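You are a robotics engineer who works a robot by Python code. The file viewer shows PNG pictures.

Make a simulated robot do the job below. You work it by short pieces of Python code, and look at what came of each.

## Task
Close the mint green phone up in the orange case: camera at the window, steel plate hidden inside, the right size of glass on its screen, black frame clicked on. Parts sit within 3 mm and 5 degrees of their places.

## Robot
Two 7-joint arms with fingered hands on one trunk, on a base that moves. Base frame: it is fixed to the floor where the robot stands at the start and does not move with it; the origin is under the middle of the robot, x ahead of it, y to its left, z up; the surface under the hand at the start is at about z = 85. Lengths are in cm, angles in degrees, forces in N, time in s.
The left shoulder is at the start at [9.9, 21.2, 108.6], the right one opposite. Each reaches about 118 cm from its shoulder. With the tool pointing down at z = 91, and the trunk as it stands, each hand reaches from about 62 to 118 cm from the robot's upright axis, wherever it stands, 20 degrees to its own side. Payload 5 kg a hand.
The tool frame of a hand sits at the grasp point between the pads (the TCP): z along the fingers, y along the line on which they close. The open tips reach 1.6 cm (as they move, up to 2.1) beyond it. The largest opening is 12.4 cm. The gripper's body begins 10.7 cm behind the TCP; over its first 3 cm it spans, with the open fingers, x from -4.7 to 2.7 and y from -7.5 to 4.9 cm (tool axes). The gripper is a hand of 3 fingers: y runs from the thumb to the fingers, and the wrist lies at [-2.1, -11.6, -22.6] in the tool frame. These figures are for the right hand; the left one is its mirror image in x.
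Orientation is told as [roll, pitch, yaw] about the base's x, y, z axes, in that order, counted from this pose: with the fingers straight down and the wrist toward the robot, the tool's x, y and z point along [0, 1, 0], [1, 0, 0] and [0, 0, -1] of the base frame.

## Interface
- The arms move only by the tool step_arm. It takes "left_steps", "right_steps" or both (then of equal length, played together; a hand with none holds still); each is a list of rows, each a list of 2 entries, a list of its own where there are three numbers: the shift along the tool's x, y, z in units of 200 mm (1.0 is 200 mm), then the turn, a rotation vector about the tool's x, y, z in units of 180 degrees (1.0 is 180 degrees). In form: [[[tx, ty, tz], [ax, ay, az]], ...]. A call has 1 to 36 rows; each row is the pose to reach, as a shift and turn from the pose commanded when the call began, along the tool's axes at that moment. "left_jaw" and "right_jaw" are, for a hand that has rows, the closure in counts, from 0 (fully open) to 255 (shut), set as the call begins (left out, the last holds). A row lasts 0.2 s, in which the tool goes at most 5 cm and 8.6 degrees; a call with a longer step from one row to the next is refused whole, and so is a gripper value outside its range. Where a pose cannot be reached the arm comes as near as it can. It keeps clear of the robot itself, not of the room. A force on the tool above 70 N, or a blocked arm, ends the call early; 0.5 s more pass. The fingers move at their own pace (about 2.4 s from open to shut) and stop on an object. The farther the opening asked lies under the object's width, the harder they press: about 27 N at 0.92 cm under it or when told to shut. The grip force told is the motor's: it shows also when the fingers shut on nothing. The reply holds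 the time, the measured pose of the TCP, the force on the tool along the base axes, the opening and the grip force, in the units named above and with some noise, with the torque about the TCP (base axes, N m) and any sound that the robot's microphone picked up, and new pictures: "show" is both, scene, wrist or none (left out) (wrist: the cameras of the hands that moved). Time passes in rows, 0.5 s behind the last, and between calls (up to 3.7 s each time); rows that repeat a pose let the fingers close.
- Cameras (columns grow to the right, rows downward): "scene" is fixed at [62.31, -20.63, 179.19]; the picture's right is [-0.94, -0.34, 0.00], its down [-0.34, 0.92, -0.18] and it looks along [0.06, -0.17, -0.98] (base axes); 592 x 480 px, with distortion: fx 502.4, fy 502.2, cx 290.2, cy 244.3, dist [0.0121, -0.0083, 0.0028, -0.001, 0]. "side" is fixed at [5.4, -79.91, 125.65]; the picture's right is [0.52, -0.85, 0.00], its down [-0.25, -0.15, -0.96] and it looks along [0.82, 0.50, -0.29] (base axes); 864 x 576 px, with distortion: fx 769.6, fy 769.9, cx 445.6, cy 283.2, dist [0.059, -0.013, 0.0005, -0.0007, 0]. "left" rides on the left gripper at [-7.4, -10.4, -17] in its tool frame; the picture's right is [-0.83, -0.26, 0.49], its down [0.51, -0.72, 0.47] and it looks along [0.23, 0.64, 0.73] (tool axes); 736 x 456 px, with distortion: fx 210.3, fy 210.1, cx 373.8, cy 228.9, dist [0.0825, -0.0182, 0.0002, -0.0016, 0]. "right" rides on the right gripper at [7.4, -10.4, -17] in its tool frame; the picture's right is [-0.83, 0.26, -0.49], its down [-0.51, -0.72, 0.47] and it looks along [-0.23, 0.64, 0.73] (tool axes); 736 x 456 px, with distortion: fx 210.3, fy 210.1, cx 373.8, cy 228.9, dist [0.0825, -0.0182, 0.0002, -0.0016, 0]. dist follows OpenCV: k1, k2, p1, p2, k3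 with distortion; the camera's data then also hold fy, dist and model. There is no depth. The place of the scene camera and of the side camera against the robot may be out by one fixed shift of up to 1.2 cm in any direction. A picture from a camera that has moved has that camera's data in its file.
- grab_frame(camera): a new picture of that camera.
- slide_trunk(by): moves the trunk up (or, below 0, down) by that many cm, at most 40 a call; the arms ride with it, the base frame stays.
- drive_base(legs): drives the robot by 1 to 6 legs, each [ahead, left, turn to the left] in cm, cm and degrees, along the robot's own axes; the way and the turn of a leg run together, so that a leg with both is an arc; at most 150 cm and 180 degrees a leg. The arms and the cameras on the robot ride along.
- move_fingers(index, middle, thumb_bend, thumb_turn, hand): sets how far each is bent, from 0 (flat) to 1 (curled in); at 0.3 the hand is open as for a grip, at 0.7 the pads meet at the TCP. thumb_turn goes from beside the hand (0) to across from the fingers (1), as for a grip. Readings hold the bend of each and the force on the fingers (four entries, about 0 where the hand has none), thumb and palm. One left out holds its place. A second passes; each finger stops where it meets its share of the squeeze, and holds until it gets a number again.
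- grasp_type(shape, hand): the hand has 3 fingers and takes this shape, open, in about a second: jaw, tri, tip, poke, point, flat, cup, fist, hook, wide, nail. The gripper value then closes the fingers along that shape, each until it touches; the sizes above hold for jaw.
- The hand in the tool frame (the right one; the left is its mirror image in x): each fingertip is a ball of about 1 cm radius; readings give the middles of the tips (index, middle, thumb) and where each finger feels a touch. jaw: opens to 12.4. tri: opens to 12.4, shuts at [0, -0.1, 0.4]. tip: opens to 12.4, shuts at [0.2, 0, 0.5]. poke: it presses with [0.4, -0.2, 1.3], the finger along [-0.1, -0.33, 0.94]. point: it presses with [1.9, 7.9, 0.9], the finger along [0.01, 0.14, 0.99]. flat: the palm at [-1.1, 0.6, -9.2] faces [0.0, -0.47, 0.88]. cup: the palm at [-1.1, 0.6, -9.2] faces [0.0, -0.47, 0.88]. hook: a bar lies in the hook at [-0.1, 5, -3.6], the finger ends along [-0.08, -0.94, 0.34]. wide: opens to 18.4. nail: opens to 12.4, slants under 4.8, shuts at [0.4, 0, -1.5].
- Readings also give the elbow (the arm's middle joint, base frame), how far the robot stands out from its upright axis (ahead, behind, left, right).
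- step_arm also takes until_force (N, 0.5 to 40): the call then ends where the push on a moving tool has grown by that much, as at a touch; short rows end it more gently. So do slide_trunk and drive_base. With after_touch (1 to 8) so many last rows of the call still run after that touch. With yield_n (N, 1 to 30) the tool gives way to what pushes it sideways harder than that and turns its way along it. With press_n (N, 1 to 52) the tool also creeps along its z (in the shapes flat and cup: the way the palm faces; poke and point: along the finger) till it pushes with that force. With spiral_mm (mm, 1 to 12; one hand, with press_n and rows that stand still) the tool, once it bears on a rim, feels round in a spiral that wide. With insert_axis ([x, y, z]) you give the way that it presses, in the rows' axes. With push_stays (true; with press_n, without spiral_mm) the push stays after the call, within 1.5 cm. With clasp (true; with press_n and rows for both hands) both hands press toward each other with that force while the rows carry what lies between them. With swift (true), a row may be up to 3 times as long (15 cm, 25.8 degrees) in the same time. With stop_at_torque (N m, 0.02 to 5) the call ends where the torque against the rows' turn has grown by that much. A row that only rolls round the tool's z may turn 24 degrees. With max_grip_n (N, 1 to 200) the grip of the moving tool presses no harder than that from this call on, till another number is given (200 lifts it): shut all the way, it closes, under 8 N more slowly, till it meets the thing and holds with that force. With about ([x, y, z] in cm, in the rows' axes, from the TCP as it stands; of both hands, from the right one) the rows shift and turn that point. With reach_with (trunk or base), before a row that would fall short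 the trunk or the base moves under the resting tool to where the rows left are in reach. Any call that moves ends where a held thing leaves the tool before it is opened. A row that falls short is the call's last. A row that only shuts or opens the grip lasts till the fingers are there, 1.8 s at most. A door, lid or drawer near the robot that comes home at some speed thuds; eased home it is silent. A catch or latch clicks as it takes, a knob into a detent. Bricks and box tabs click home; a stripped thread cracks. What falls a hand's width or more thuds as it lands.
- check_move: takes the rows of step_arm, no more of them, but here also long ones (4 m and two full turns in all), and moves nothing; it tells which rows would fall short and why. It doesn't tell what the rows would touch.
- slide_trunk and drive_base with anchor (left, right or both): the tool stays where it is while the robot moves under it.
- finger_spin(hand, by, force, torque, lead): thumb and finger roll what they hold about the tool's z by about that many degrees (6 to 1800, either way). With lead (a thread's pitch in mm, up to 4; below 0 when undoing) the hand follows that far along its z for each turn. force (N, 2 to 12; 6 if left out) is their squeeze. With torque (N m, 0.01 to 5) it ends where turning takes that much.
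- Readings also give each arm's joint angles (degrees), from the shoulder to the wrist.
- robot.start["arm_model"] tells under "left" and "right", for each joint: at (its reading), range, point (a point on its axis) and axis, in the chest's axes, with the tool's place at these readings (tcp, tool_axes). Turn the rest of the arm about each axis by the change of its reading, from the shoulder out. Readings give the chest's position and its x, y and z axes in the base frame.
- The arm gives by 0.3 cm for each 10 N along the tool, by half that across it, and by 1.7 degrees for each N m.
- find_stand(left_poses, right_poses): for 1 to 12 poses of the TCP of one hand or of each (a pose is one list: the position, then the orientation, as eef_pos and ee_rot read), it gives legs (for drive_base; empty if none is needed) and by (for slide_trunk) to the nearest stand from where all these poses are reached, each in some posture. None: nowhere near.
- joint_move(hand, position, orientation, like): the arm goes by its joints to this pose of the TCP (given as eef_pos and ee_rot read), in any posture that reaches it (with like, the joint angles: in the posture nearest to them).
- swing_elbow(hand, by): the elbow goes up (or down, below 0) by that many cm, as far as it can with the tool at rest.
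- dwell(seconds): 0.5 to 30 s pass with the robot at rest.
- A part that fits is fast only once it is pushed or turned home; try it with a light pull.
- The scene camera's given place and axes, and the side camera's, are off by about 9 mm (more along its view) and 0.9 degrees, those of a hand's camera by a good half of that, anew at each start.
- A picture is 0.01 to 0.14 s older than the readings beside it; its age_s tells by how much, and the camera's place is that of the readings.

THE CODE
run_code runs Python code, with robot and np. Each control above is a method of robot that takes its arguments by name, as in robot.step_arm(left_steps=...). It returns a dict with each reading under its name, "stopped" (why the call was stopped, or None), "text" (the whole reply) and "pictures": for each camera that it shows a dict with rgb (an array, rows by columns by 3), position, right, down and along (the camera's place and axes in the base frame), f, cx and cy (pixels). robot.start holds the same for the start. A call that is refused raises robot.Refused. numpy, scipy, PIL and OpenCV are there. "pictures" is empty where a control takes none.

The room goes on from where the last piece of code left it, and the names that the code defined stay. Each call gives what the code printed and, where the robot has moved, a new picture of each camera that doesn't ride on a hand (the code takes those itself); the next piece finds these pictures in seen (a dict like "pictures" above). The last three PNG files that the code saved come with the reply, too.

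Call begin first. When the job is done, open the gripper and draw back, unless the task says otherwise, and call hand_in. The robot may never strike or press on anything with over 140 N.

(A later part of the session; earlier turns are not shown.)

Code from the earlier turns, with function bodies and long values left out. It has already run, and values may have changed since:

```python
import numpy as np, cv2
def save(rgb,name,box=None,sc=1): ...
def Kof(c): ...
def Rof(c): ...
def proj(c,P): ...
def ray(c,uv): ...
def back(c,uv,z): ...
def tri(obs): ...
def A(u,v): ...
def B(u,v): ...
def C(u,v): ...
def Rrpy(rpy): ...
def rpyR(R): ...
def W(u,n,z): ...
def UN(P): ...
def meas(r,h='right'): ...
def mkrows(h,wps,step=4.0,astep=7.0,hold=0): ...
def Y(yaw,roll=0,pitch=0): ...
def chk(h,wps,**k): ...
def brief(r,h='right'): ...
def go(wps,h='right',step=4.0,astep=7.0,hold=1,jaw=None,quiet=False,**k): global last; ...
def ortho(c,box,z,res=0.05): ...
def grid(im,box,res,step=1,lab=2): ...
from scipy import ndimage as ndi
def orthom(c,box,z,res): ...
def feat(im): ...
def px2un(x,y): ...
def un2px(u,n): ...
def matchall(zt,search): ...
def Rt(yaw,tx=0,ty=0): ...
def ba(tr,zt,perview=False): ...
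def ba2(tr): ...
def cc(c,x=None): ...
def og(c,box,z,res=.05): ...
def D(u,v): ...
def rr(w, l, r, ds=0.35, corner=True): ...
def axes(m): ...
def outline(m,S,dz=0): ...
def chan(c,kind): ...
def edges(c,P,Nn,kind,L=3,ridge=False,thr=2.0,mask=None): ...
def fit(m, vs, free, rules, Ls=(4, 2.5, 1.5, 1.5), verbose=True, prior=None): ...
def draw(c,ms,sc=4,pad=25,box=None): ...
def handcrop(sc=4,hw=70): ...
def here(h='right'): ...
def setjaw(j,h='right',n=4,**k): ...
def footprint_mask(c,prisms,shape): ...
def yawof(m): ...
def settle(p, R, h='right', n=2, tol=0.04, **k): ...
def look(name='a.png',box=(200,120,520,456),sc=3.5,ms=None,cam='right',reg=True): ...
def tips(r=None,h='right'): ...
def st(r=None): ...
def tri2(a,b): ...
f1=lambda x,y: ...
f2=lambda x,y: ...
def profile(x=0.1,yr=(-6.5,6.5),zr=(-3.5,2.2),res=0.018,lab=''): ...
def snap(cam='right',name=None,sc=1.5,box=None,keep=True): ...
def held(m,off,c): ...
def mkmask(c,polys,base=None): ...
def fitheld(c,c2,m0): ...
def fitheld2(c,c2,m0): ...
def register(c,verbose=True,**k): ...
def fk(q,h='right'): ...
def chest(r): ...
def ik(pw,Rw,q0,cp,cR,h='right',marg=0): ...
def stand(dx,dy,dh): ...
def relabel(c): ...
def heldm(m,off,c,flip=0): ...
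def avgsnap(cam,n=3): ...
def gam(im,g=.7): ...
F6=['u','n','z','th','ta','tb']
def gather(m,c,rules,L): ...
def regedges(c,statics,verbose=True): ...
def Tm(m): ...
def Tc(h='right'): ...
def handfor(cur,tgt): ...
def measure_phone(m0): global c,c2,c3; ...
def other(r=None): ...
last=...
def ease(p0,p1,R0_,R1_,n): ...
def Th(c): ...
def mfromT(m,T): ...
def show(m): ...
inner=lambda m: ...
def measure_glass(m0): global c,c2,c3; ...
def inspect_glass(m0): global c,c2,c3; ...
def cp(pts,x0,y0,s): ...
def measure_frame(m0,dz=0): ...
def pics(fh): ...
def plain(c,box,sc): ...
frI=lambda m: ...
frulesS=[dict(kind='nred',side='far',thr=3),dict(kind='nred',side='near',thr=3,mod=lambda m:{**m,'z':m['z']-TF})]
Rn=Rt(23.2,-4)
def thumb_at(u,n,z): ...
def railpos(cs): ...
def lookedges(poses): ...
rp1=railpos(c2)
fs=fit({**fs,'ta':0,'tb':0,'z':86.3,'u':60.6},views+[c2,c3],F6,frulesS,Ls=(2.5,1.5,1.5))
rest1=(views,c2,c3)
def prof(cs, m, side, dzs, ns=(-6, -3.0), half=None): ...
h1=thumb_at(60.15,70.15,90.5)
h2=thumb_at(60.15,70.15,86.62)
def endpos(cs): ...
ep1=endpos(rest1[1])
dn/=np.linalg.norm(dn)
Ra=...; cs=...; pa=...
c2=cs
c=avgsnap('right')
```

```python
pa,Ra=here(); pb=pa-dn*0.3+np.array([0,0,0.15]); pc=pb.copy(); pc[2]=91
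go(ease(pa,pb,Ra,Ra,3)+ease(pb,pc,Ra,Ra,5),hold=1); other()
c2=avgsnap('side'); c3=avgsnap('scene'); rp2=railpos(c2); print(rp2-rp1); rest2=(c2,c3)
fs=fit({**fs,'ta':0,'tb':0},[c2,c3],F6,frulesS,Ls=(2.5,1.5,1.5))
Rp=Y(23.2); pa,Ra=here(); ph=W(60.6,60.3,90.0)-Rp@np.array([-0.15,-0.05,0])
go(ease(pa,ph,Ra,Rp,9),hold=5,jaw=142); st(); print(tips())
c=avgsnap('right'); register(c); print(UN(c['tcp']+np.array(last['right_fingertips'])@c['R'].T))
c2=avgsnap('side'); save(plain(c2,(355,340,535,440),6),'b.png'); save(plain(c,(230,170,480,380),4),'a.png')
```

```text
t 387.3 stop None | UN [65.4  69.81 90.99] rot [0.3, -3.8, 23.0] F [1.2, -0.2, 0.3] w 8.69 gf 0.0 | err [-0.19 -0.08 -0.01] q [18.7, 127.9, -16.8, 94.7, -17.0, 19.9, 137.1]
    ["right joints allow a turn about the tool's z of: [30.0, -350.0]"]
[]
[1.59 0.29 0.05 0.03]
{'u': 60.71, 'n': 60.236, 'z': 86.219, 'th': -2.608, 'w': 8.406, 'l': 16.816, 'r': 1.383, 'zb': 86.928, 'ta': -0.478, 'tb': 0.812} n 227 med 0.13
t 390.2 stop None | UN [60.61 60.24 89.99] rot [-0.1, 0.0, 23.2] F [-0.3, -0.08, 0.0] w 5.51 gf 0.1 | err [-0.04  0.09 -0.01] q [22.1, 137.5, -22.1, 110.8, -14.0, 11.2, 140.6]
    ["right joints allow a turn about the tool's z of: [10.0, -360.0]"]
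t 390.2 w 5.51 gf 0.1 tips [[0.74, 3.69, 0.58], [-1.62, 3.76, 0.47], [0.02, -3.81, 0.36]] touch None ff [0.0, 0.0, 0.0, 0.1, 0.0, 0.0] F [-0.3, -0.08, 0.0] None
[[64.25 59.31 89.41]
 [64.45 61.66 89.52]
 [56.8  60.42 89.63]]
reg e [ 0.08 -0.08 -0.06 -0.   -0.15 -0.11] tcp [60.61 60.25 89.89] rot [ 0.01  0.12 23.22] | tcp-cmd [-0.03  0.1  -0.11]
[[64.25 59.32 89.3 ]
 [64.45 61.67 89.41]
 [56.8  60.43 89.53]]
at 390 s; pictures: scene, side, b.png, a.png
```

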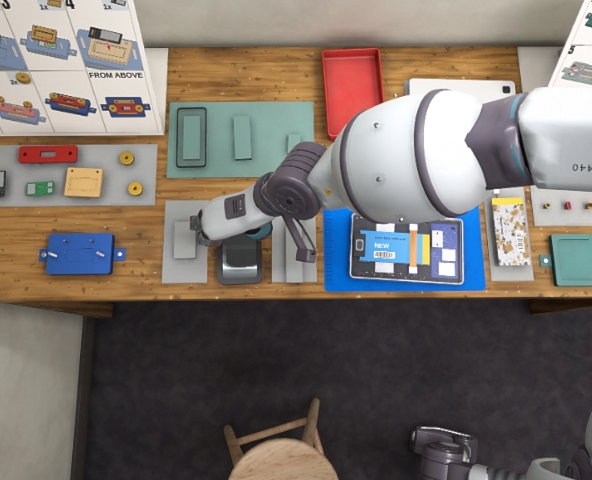

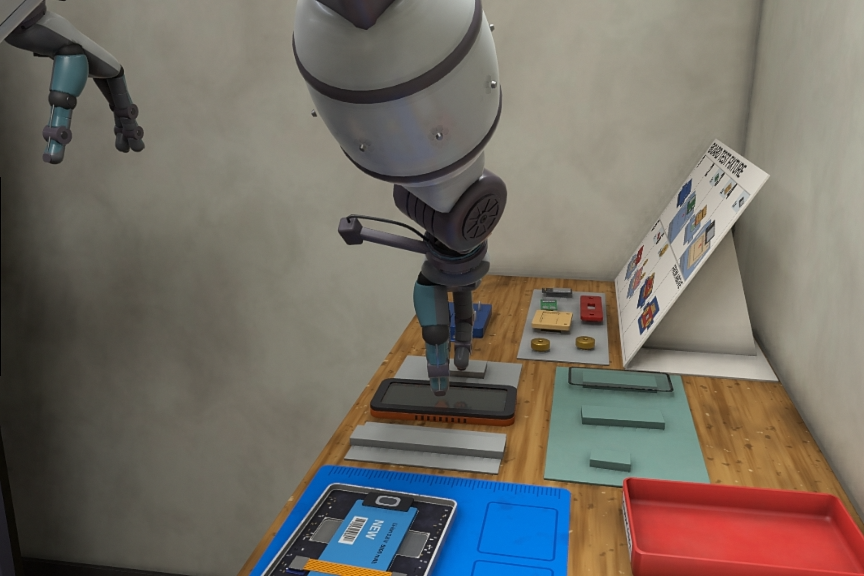

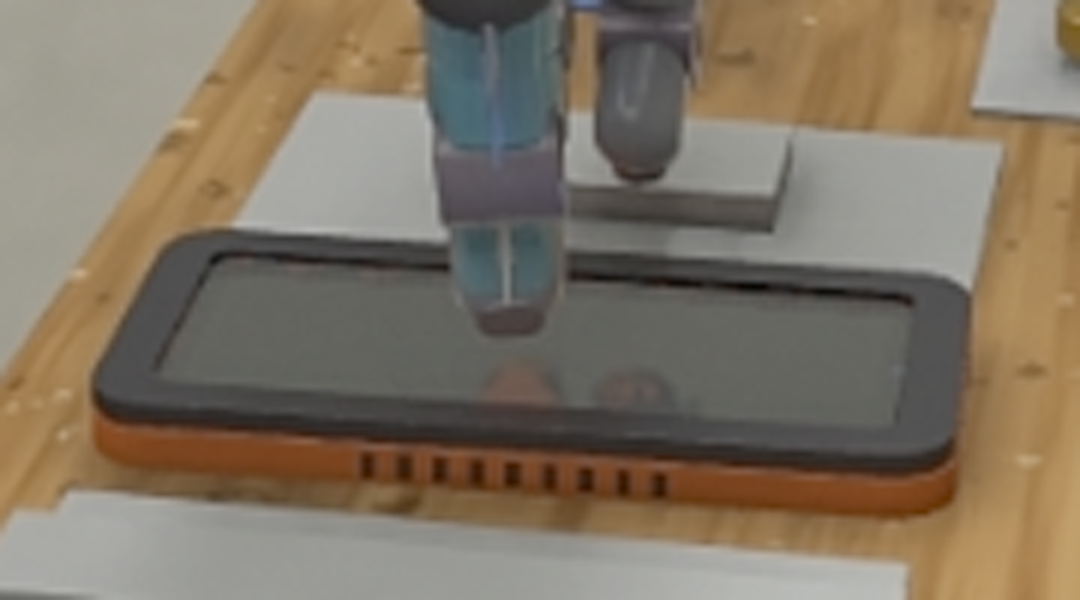

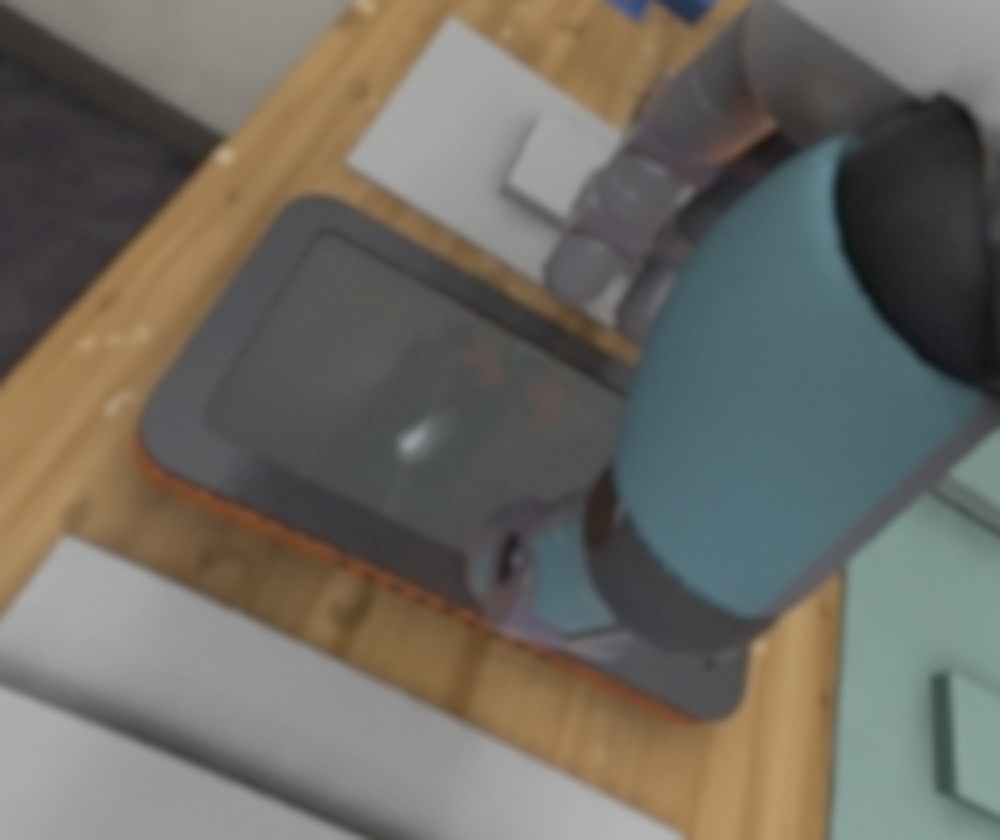

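```python
pa,Ra=here(); pb=pa.copy(); pb[2]=88.5; pc=pa.copy(); pc[2]=87.5
go(ease(pa,pb,Ra,Ra,4)+[(pb+(pc-pb)*i/14,Ra) for i in range(1,15)],hold=2,until_force=2.5); st(); other(); print(tips())
go(here(),hold=3); st()
p_,R_=meas(last)
if last.get('right_touch'): print([UN(p_+R_@np.array(t)) if t is not None else None for t in last['right_touch']])
c=avgsnap('right'); c2=avgsnap('side'); print(railpos(c2)-rp2); save(plain(c2,(355,340,535,440),6),'b.png'); save(plain(c,(230,170,480,380),4),'a.png')
```

```text
t 393.6 stop stopped in row 14 (right hand): the force on the tool changed by as much as was asked; the commanded pose now lies on the row's line, as far along as the tool got | UN [60.59 60.2  88.  ] rot [-0.1, -0.1, 23.2] F [0.8, -1.1, 1.1] w 5.51 gf 0.0 | err [-0.05  0.06  0.5 ] q [20.5, 136.5, -21.8, 111.0, -13.9, 9.4, 139.7]
    ["right joints allow a turn about the tool's z of: [10.0, -360.0]", 'heard: snap', "stopped in row 14 (right hand): the force on the tool changed by as much as was asked; the commanded pose now lies on the row's line, as far along as the tool got"]
t 393.6 w 5.51 gf 0.0 tips [[0.82, 3.68, 0.55], [-1.62, 3.76, 0.47], [0.02, -3.81, 0.36]] touch [[1.41, 3.94, 1.56], None, None] ff [0.5, 0.0, 0.0, 0.1, 0.0, 0.0] F None stopped in row 14 (right hand): the force on the tool changed by as much as was asked; the commanded pose now lies on the row's line, as far along as the tool got
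['heard: snap', "stopped in row 14 (right hand): the force on the tool changed by as much as was asked; the commanded pose now lies on the row's line, as far along as the tool got"]
[[64.22 59.19 87.45]
 [64.43 61.63 87.54]
 [56.78 60.38 87.63]]
t 394.5 stop None | UN [60.6  60.19 88.02] rot [-0.1, 0.1, 23.3] F [-0.21, 0.11, 0.68] w 5.5 gf 0.1 | err [ 0.01 -0.02  0.02] q [20.5, 136.5, -21.7, 111.0, -13.9, 9.5, 139.7]
    ["right joints allow a turn about the tool's z of: [10.0, -360.0]"]
t 394.5 w 5.5 gf 0.1 tips [[0.79, 3.72, 0.54], [-1.62, 3.76, 0.47], [0.02, -3.81, 0.36]] touch [[1.26, 3.84, 1.63], None, None] ff [1.5, 0.0, 0.0, 0.1, 0.0, 0.0] F [-0.21, 0.11, 0.68] None
[array([64.36, 58.72, 86.38]), None, None]
[-0.01 -0.05  0.13  0.09]
at 395 s; pictures: scene, side, b.png, a.png
```

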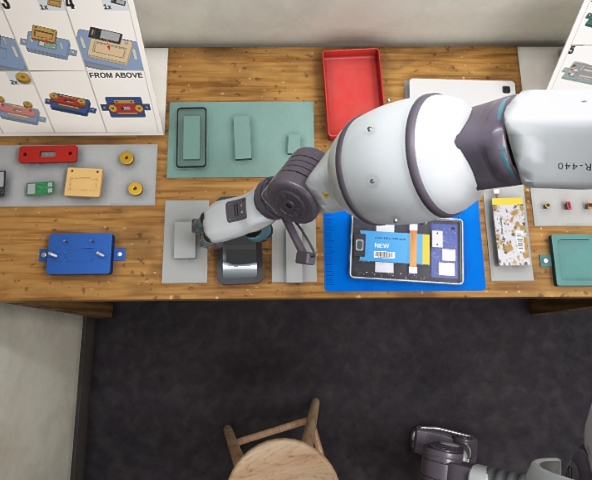

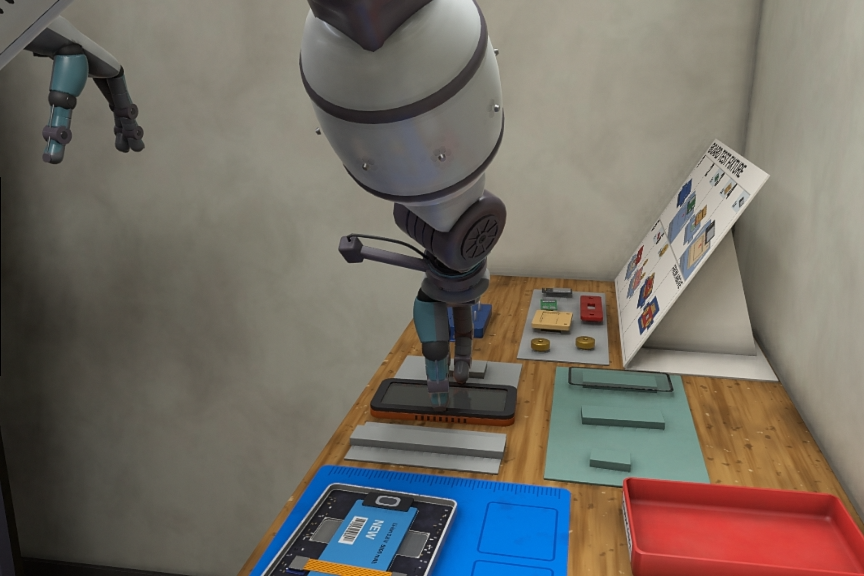

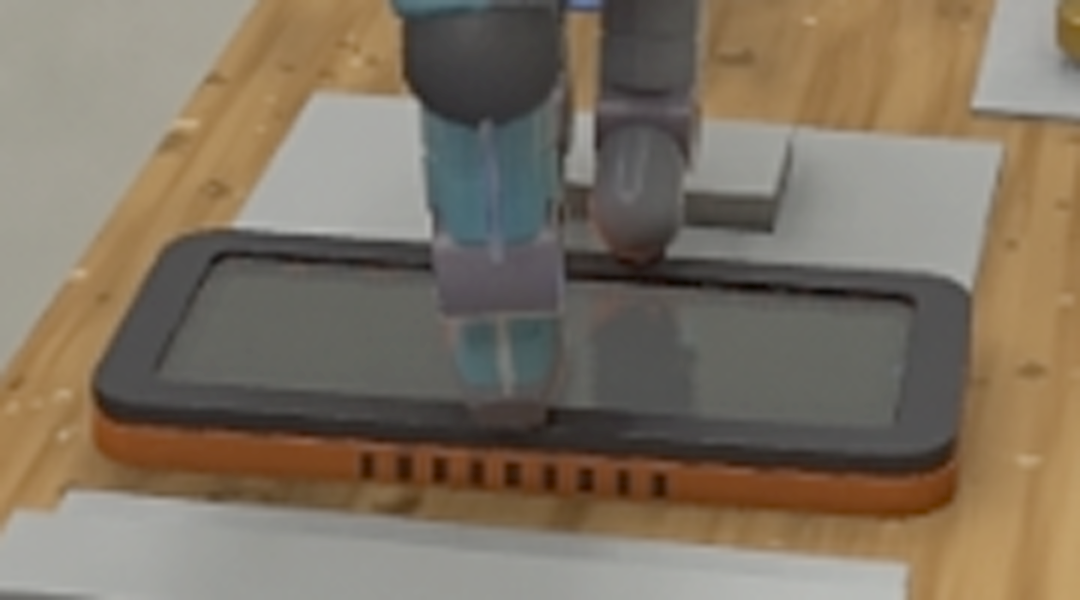

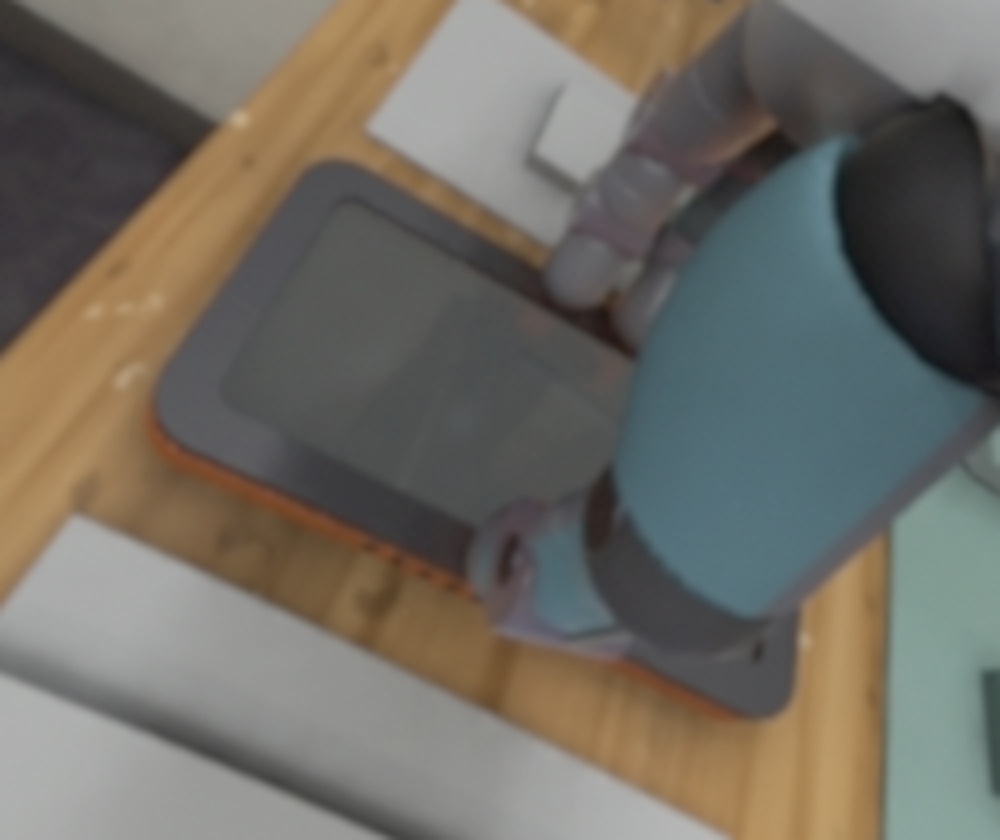

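```python
go(here(),hold=12,press_n=12); st(); other()
p_,R_=meas(last)
if last.get('right_touch'): print([UN(p_+R_@np.array(t)) if t is not None else None for t in last['right_touch']])
pa,Ra=here(); pb=pa.copy(); pb[2]=89.3
go(ease(pa,pb,Ra,Rp,5),hold=2); st(); other()
c=avgsnap('right'); c2=avgsnap('side'); print(railpos(c2)-rp2); save(plain(c2,(355,340,535,440),6),'b.png'); save(plain(c,(230,170,480,380),4),'a.png')
```

```text
t 397.6 stop None | UN [60.75 60.15 88.09] rot [-0.1, -0.1, 23.1] F [-0.38, -1.11, 11.18] w 5.3 gf 0.0 | err [ 0.16 -0.06  0.09] q [20.2, 136.4, -21.6, 110.8, -13.6, 9.3, 139.7]
    ["right joints allow a turn about the tool's z of: [10.0, -360.0]"]
t 397.6 w 5.3 gf 0.0 tips [[0.95, 3.58, 0.47], [-1.62, 3.76, 0.47], [0.02, -3.81, 0.36]] touch [[1.42, 3.89, 1.56], None, [0.32, -4.34, 1.61]] ff [7.0, 0.0, 0.1, 0.1, 7.7, 0.0] F [-0.38, -1.11, 11.18] None
[]
[array([64.56, 58.53, 86.53]), None, array([56.4 , 60.05, 86.47])]
t 399.2 stop None | UN [60.64 60.15 88.52] rot [-0.1, 0.1, 23.1] F [-0.38, 0.04, -0.35] w 5.53 gf 0.1 | err [-0.11  0.   -0.78] q [20.8, 136.9, -21.8, 110.9, -13.3, 9.9, 139.5]
    ["right joints allow a turn about the tool's z of: [10.0, -360.0]"]
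t 399.2 w 5.53 gf 0.1 tips [[0.94, 3.66, 0.47], [-1.62, 3.76, 0.47], [-0.02, -3.82, 0.27]] touch None ff [0.0, 0.1, 0.1, 0.0, 0.0, 0.0] F [-0.38, 0.04, -0.35] None
[]
[-0.02 -0.06  0.09  0.07]
at 399 s; pictures: scene, side, b.png, a.png
```

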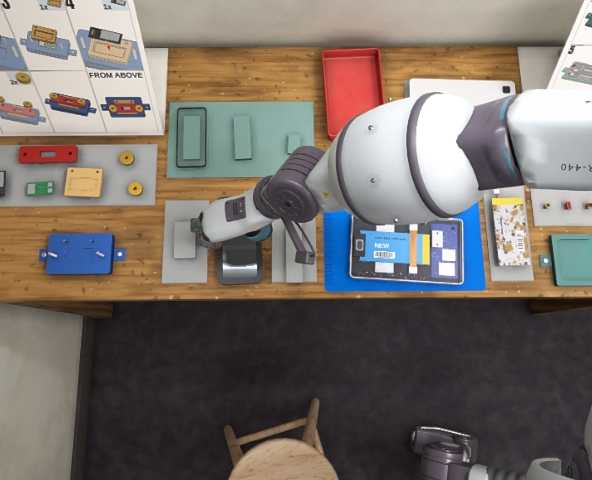

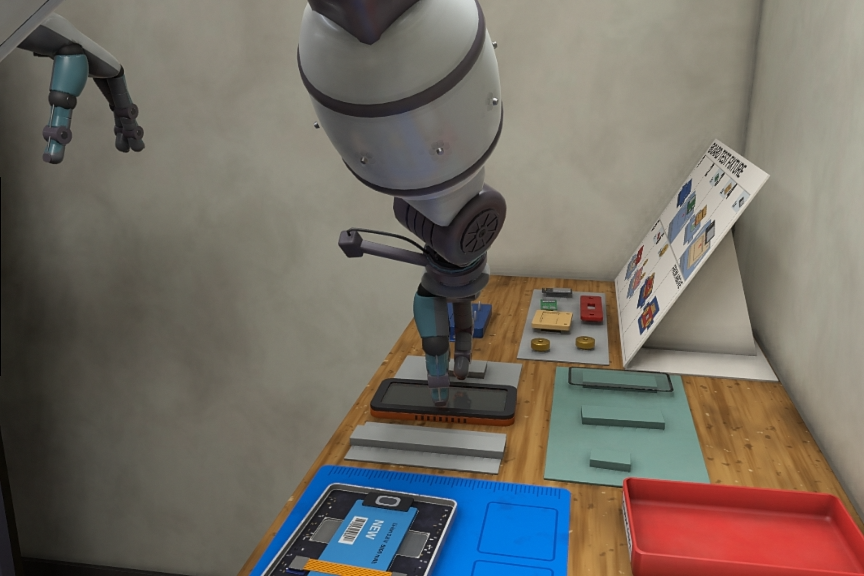

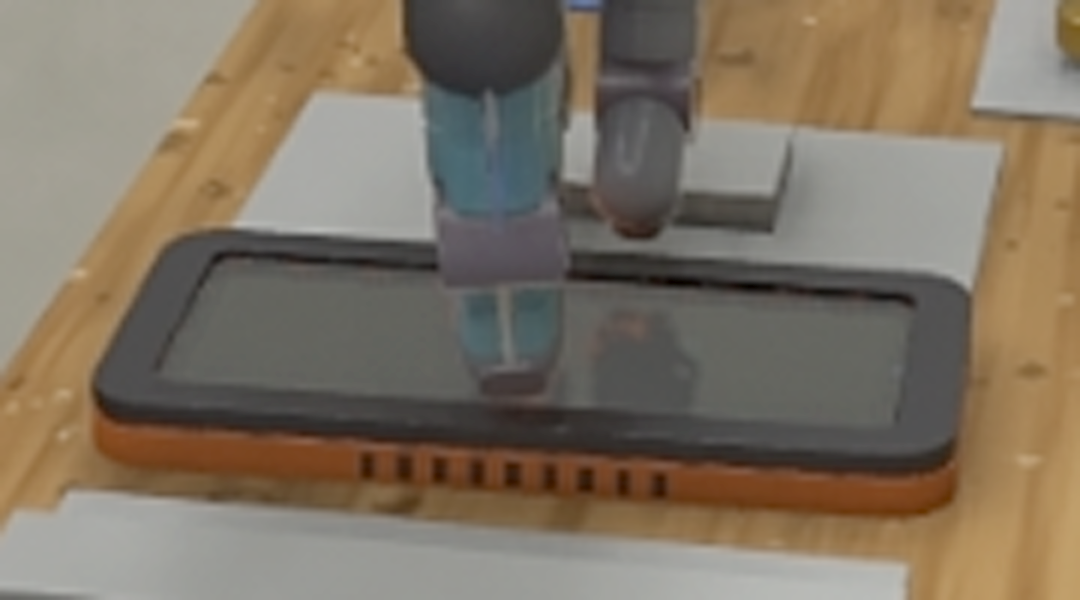

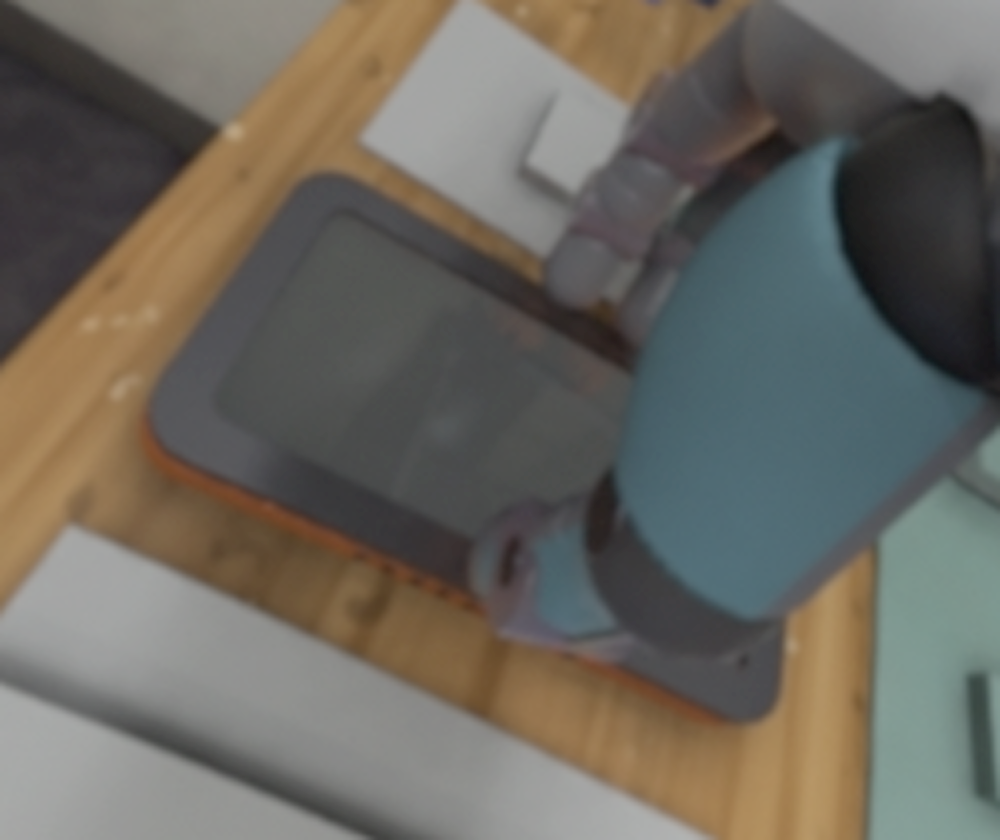

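```python
c=avgsnap('right'); register(c); relabel(c)
pa,Ra=here(); Rq=Rt(23.2,-0.6); ph=W(60.62,60.3,89.3)-Rq@np.array([-0.15,0,0])
go(ease(pa,ph,Ra,Rq,3),hold=8,jaw=62); st(); print(tips())
pa,Ra=here(); pb=pa.copy(); pb[2]=87.0
go(ease(pa,pb,Ra,Ra,9),hold=4,until_force=2.5); st(); other(); print(tips())
c=avgsnap('right'); register(c); print(UN(c['tcp']+np.array(last['right_fingertips'])@c['R'].T))
c2=avgsnap('side'); print(railpos(c2)-rp2); save(plain(c2,(355,340,535,440),6),'b.png'); save(plain(c,(230,170,480,380),4),'a.png')
```

```text
reg e [ 0.02  0.08 -0.04 -0.    0.01 -0.05] tcp [60.72 60.19 88.54] rot [-0.08  0.1  23.19] | tcp-cmd [-0.03  0.05 -0.76]
t 401.5 stop None | UN [60.45 60.1  89.28] rot [0.3, -0.4, 23.3] F [-0.22, -0.09, -0.01] w 9.36 gf 0.2 | err [-0.17 -0.05 -0.02] q [22.2, 136.6, -22.3, 111.1, -13.2, 10.5, 139.3]
    ["right joints allow a turn about the tool's z of: [10.0, -360.0]"]
t 401.5 w 9.36 gf 0.2 tips [[0.93, 5.68, 0.51], [-1.56, 5.59, 0.54], [0.02, -5.82, 0.33]] touch None ff [0.1, 0.0, 0.0, 0.1, 0.0, 0.0] F [-0.22, -0.09, -0.01] None
[[66.07 58.86 88.81]
 [66.12 61.35 88.77]
 [54.64 60.39 88.91]]
t 404.3 stop None | UN [60.52 60.13 87.05] rot [0.3, -0.4, 23.3] F [-0.15, 0.21, -0.08] w 9.36 gf 0.1 | err [-0.09 -0.02  0.05] q [20.1, 135.3, -21.8, 111.2, -13.2, 8.4, 138.3]
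    ["right joints allow a turn about the tool's z of: [20.0, -360.0]"]
t 404.3 w 9.36 gf 0.1 tips [[0.93, 5.68, 0.51], [-1.56, 5.59, 0.54], [0.02, -5.82, 0.33]] touch None ff [0.0, 0.0, 0.0, 0.1, 0.0, 0.0] F [-0.15, 0.21, -0.08] None
[]
[[66.15 58.89 86.58]
 [66.19 61.38 86.54]
 [54.71 60.42 86.68]]
reg e [-0.01  0.07 -0.17  0.1  -0.06 -0.04] tcp [60.52 60.16 87.02] rot [ 0.44 -0.41 23.23] | tcp-cmd [-0.09  0.01  0.02]
[[66.15 58.93 86.56]
 [66.19 61.42 86.51]
 [54.71 60.45 86.65]]
[-0.02 -0.06  0.08  0.08]
at 404 s; pictures: scene, side, b.png, a.png
```

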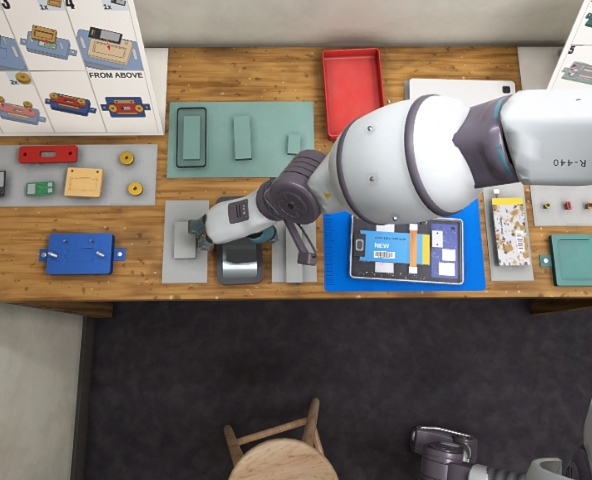

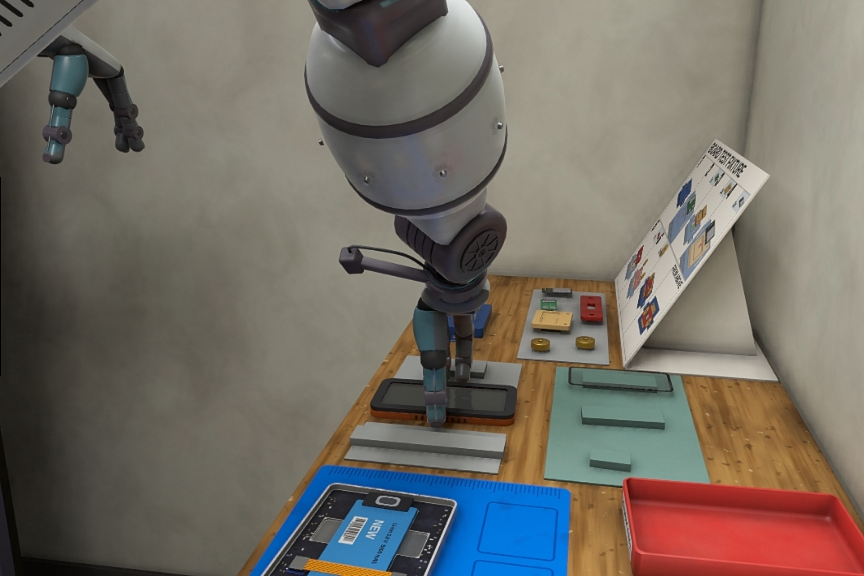

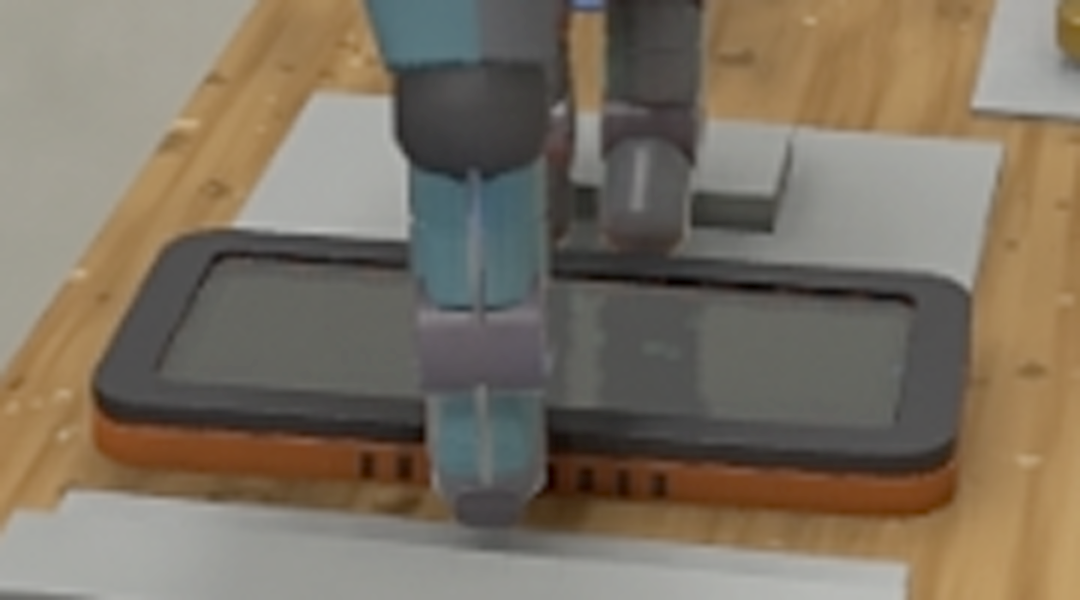

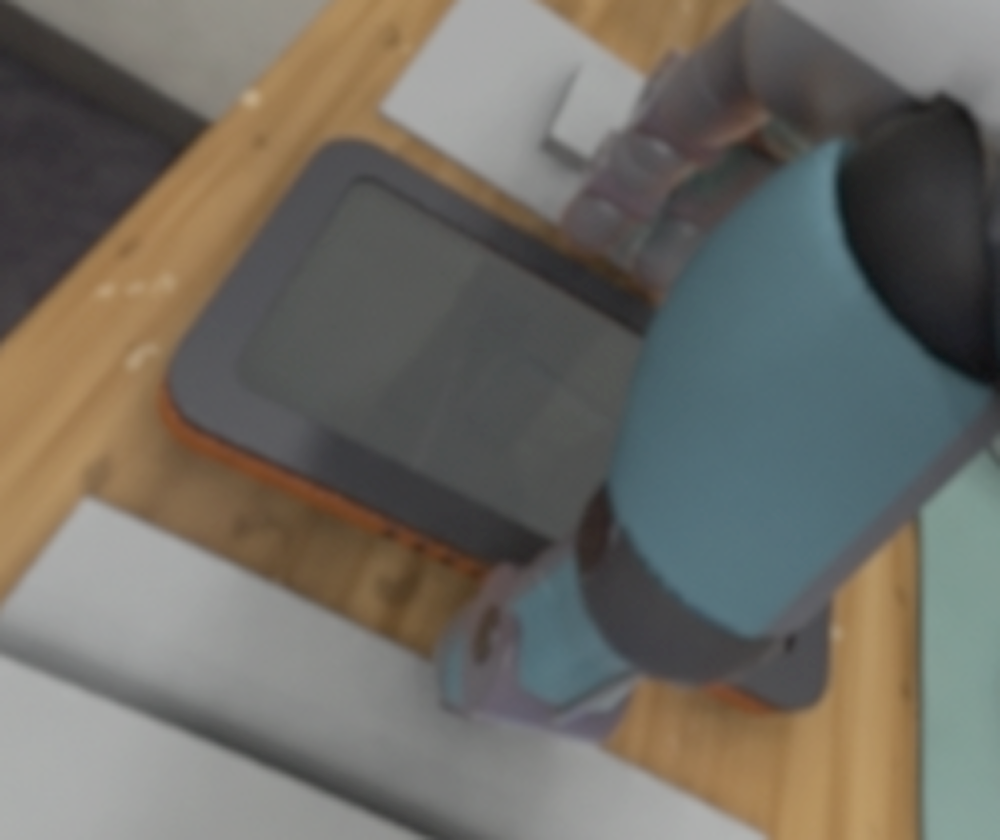

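```python
pa,Ra=here(); pb=pa+W(0.17,0.08,-0.2)-W(0,0,0)
go(ease(pa,pb,Ra,Ra,3),hold=3,until_force=2.5); st(); print(tips())
setjaw(100,n=12,max_grip_n=7); st(); other(); print(tips())
p_,R_=meas(last)
if last.get('right_touch'): print([UN(p_+R_@np.array(t)) if t is not None else None for t in last['right_touch']])
z_hold=here()[0].copy(); cs0=avgsnap('side',2); rp3=railpos(cs0); print(rp3-rp2)
ims=[plain(cs0,(355,365,535,435),6)]
for i in range(5):
    pa,Ra=here(); go((pa+np.array([0,0,0.1]),Ra),hold=4,quiet=True); cs=avgsnap('side',2); rp=railpos(cs)-rp3
    print(i,last['right_eef_pos'][2],'F',last.get('right_mean force'),last['right_finger forces'],'w',last['right_grip_width'],rp,last['stopped']); other()
    if rp.min()<-1.2 or last['stopped']: break
ims.append(plain(cs,(355,365,535,435),6)); save(np.vstack(ims),'b.png')
```

```text
t 405.7 stop None | UN [60.7  60.24 86.79] rot [0.4, -0.4, 23.1] F [-0.47, 0.18, 1.74] w 9.36 gf 0.2 | err [-0.08  0.01 -0.01] q [19.6, 135.1, -21.5, 110.9, -13.1, 8.4, 138.2]
    ["right joints allow a turn about the tool's z of: [20.0, -360.0]"]
t 405.7 w 9.36 gf 0.2 tips [[0.93, 5.68, 0.51], [-1.56, 5.59, 0.54], [0.02, -5.82, 0.33]] touch [None, [-2.21, 5.71, 1.5], [0.53, -6.63, 1.43]] ff [0.2, 0.4, 0.0, 0.0, 0.9, 0.1] F [-0.47, 0.18, 1.74] None
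[[66.33 59.02 86.33]
 [66.37 61.51 86.28]
 [54.89 60.51 86.42]]
100 w 7.83 gf 6.6 [[0.78, 4.88, 0.44], [-1.67, 4.93, 0.52], [-0.09, -5.11, 0.29]] [0.45, 0.45, 0.45, 0.99] [3.4, 2.5, 0.0, 0.1, 7.0, 0.0] None
t 409.1 w 7.83 gf 6.6 tips [[0.78, 4.88, 0.44], [-1.67, 4.93, 0.52], [-0.09, -5.11, 0.29]] touch [[0.8, 4.13, 0.55], [-1.62, 4.07, 0.5], [-0.02, -4.24, 0.23]] ff [3.4, 2.5, 0.0, 0.1, 7.0, 0.0] F [-1.13, -0.39, 0.14] None
[]
[[65.5  59.08 86.31]
 [65.68 61.52 86.21]
 [55.57 60.47 86.36]]
[array([64.75, 59.1 , 86.19]), array([64.82, 61.52, 86.23]), array([56.43, 60.36, 86.43])]
[-0.14 -0.19 -0.04 -0.11]
0 86.74 F [0.2, -0.06, -2.28] [3.9, 2.6, 0.0, 0.0, 6.6, 0.1] w 7.82 [-0.15 -0.07 -0.1  -0.06] None
[]
1 86.98 F [0.1, -0.04, -2.35] [4.1, 2.7, 0.0, 0.0, 6.7, 0.0] w 7.82 [-1.5  -0.95 -1.21 -0.91] None
[]
at 411 s; pictures: scene, side, b.png
```

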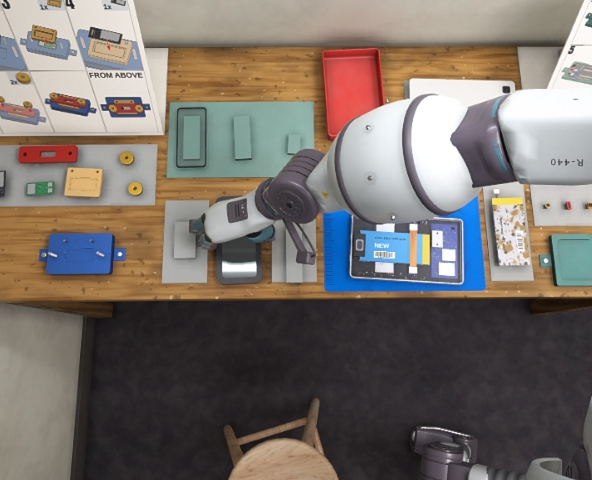

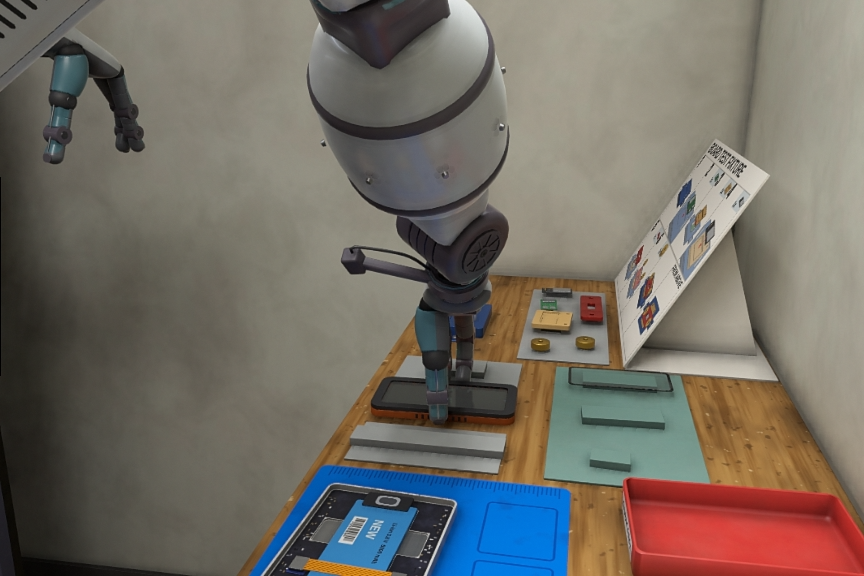

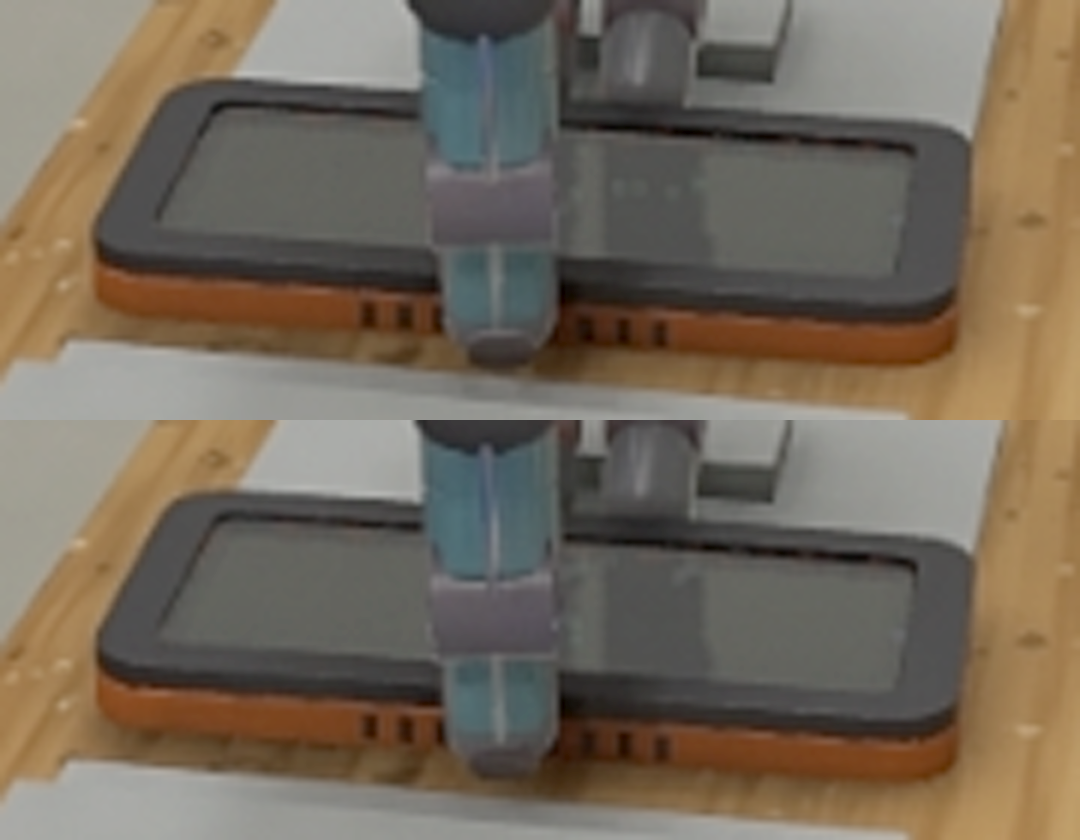

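```python
for i in range(5):
    pa,Ra=here(); go((pa-np.array([0,0,0.08]),Ra),hold=4,quiet=True); cs=avgsnap('side',2); rp=railpos(cs)-rp3
    print(i,last['right_eef_pos'][2],'F',last.get('right_mean force'),rp,last['stopped']); other()
    if last['right_mean force'][2]>-0.6: break
setjaw(66,n=8); other(); st()
pa,Ra=here(); pb=pa.copy(); pb[2]=91
go(ease(pa,pb,Ra,Y(23),8),hold=1); other()
views=lookedges([(64.0,67.0),(70.0,72.0)])
c2=avgsnap('side'); c3=avgsnap('scene'); print(railpos(c2)-rp2)
fs=fit(fs,[c2,c3],F6,frulesS,Ls=(2.5,1.5,1.5))
save(np.vstack([plain(c2,(355,365,535,435),6),cv2.resize(plain(c3,(150,185,330,300),6),(1080,690))]),'c.png')
```

```text
0 86.97 F [-0.06, -0.24, -2.4] [-1.54 -0.8  -1.31 -0.73] None
[]
1 86.83 F [0.13, 0.27, -2.42] [-0.65 -0.24 -0.51 -0.19] None
[]
2 86.72 F [0.15, 0.03, 0.13] [-0.19  0.01 -0.18  0.04] None
[]
66 w 9.19 gf 0.0 [[0.75, 5.42, 0.53], [-1.62, 5.48, 0.54], [-0.04, -5.54, 0.45]] [0.41, 0.41, 0.4, 0.99] [0.0, 0.6, 0.1, 0.1, 5.9, 0.0] None
[]
t 417.9 w 9.19 gf 0.0 tips [[0.75, 5.42, 0.53], [-1.62, 5.48, 0.54], [-0.04, -5.54, 0.45]] touch [None, [-2.24, 5.61, 1.56], [0.49, -6.24, 1.54]] ff [0.0, 0.6, 0.1, 0.1, 5.9, 0.0] F [2.04, 1.04, 0.85] None
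t 419.9 stop None | UN [60.64 60.23 90.97] rot [0.4, 0.0, 23.3] F [0.2, -1.6, -0.7] w 9.32 gf 0.0 | err [-0.14  0.   -0.03] q [22.9, 138.2, -22.3, 110.4, -11.2, 12.6, 138.6]
    ["right joints allow a turn about the tool's z of: [10.0, -360.0]"]
[]
[]
reg e [ 0.03  0.03 -0.05 -0.06 -0.12  0.04] tcp [63.93 66.93 92.9 ] rot [ 0.42  0.06 23.21] | tcp-cmd [-0.07 -0.07 -0.1 ]
cam [ 53.31  60.98 109.53]
[]
reg e [-0.02  0.02 -0.03 -0.02 -0.08 -0.15] tcp [69.97 71.96 92.98] rot [ 0.48  0.   23.22] | tcp-cmd [-0.03 -0.04 -0.02]
cam [ 59.33  66.03 109.6 ]
[-0.33 -0.15 -0.21 -0.07]
{'u': 60.732, 'n': 60.192, 'z': 86.236, 'th': -2.546, 'w': 8.406, 'l': 16.816, 'r': 1.383, 'zb': 86.928, 'ta': -0.407, 'tb': 0.848} n 234 med 0.15
at 425 s; pictures: scene, side, a.png, b.png, c.png
```

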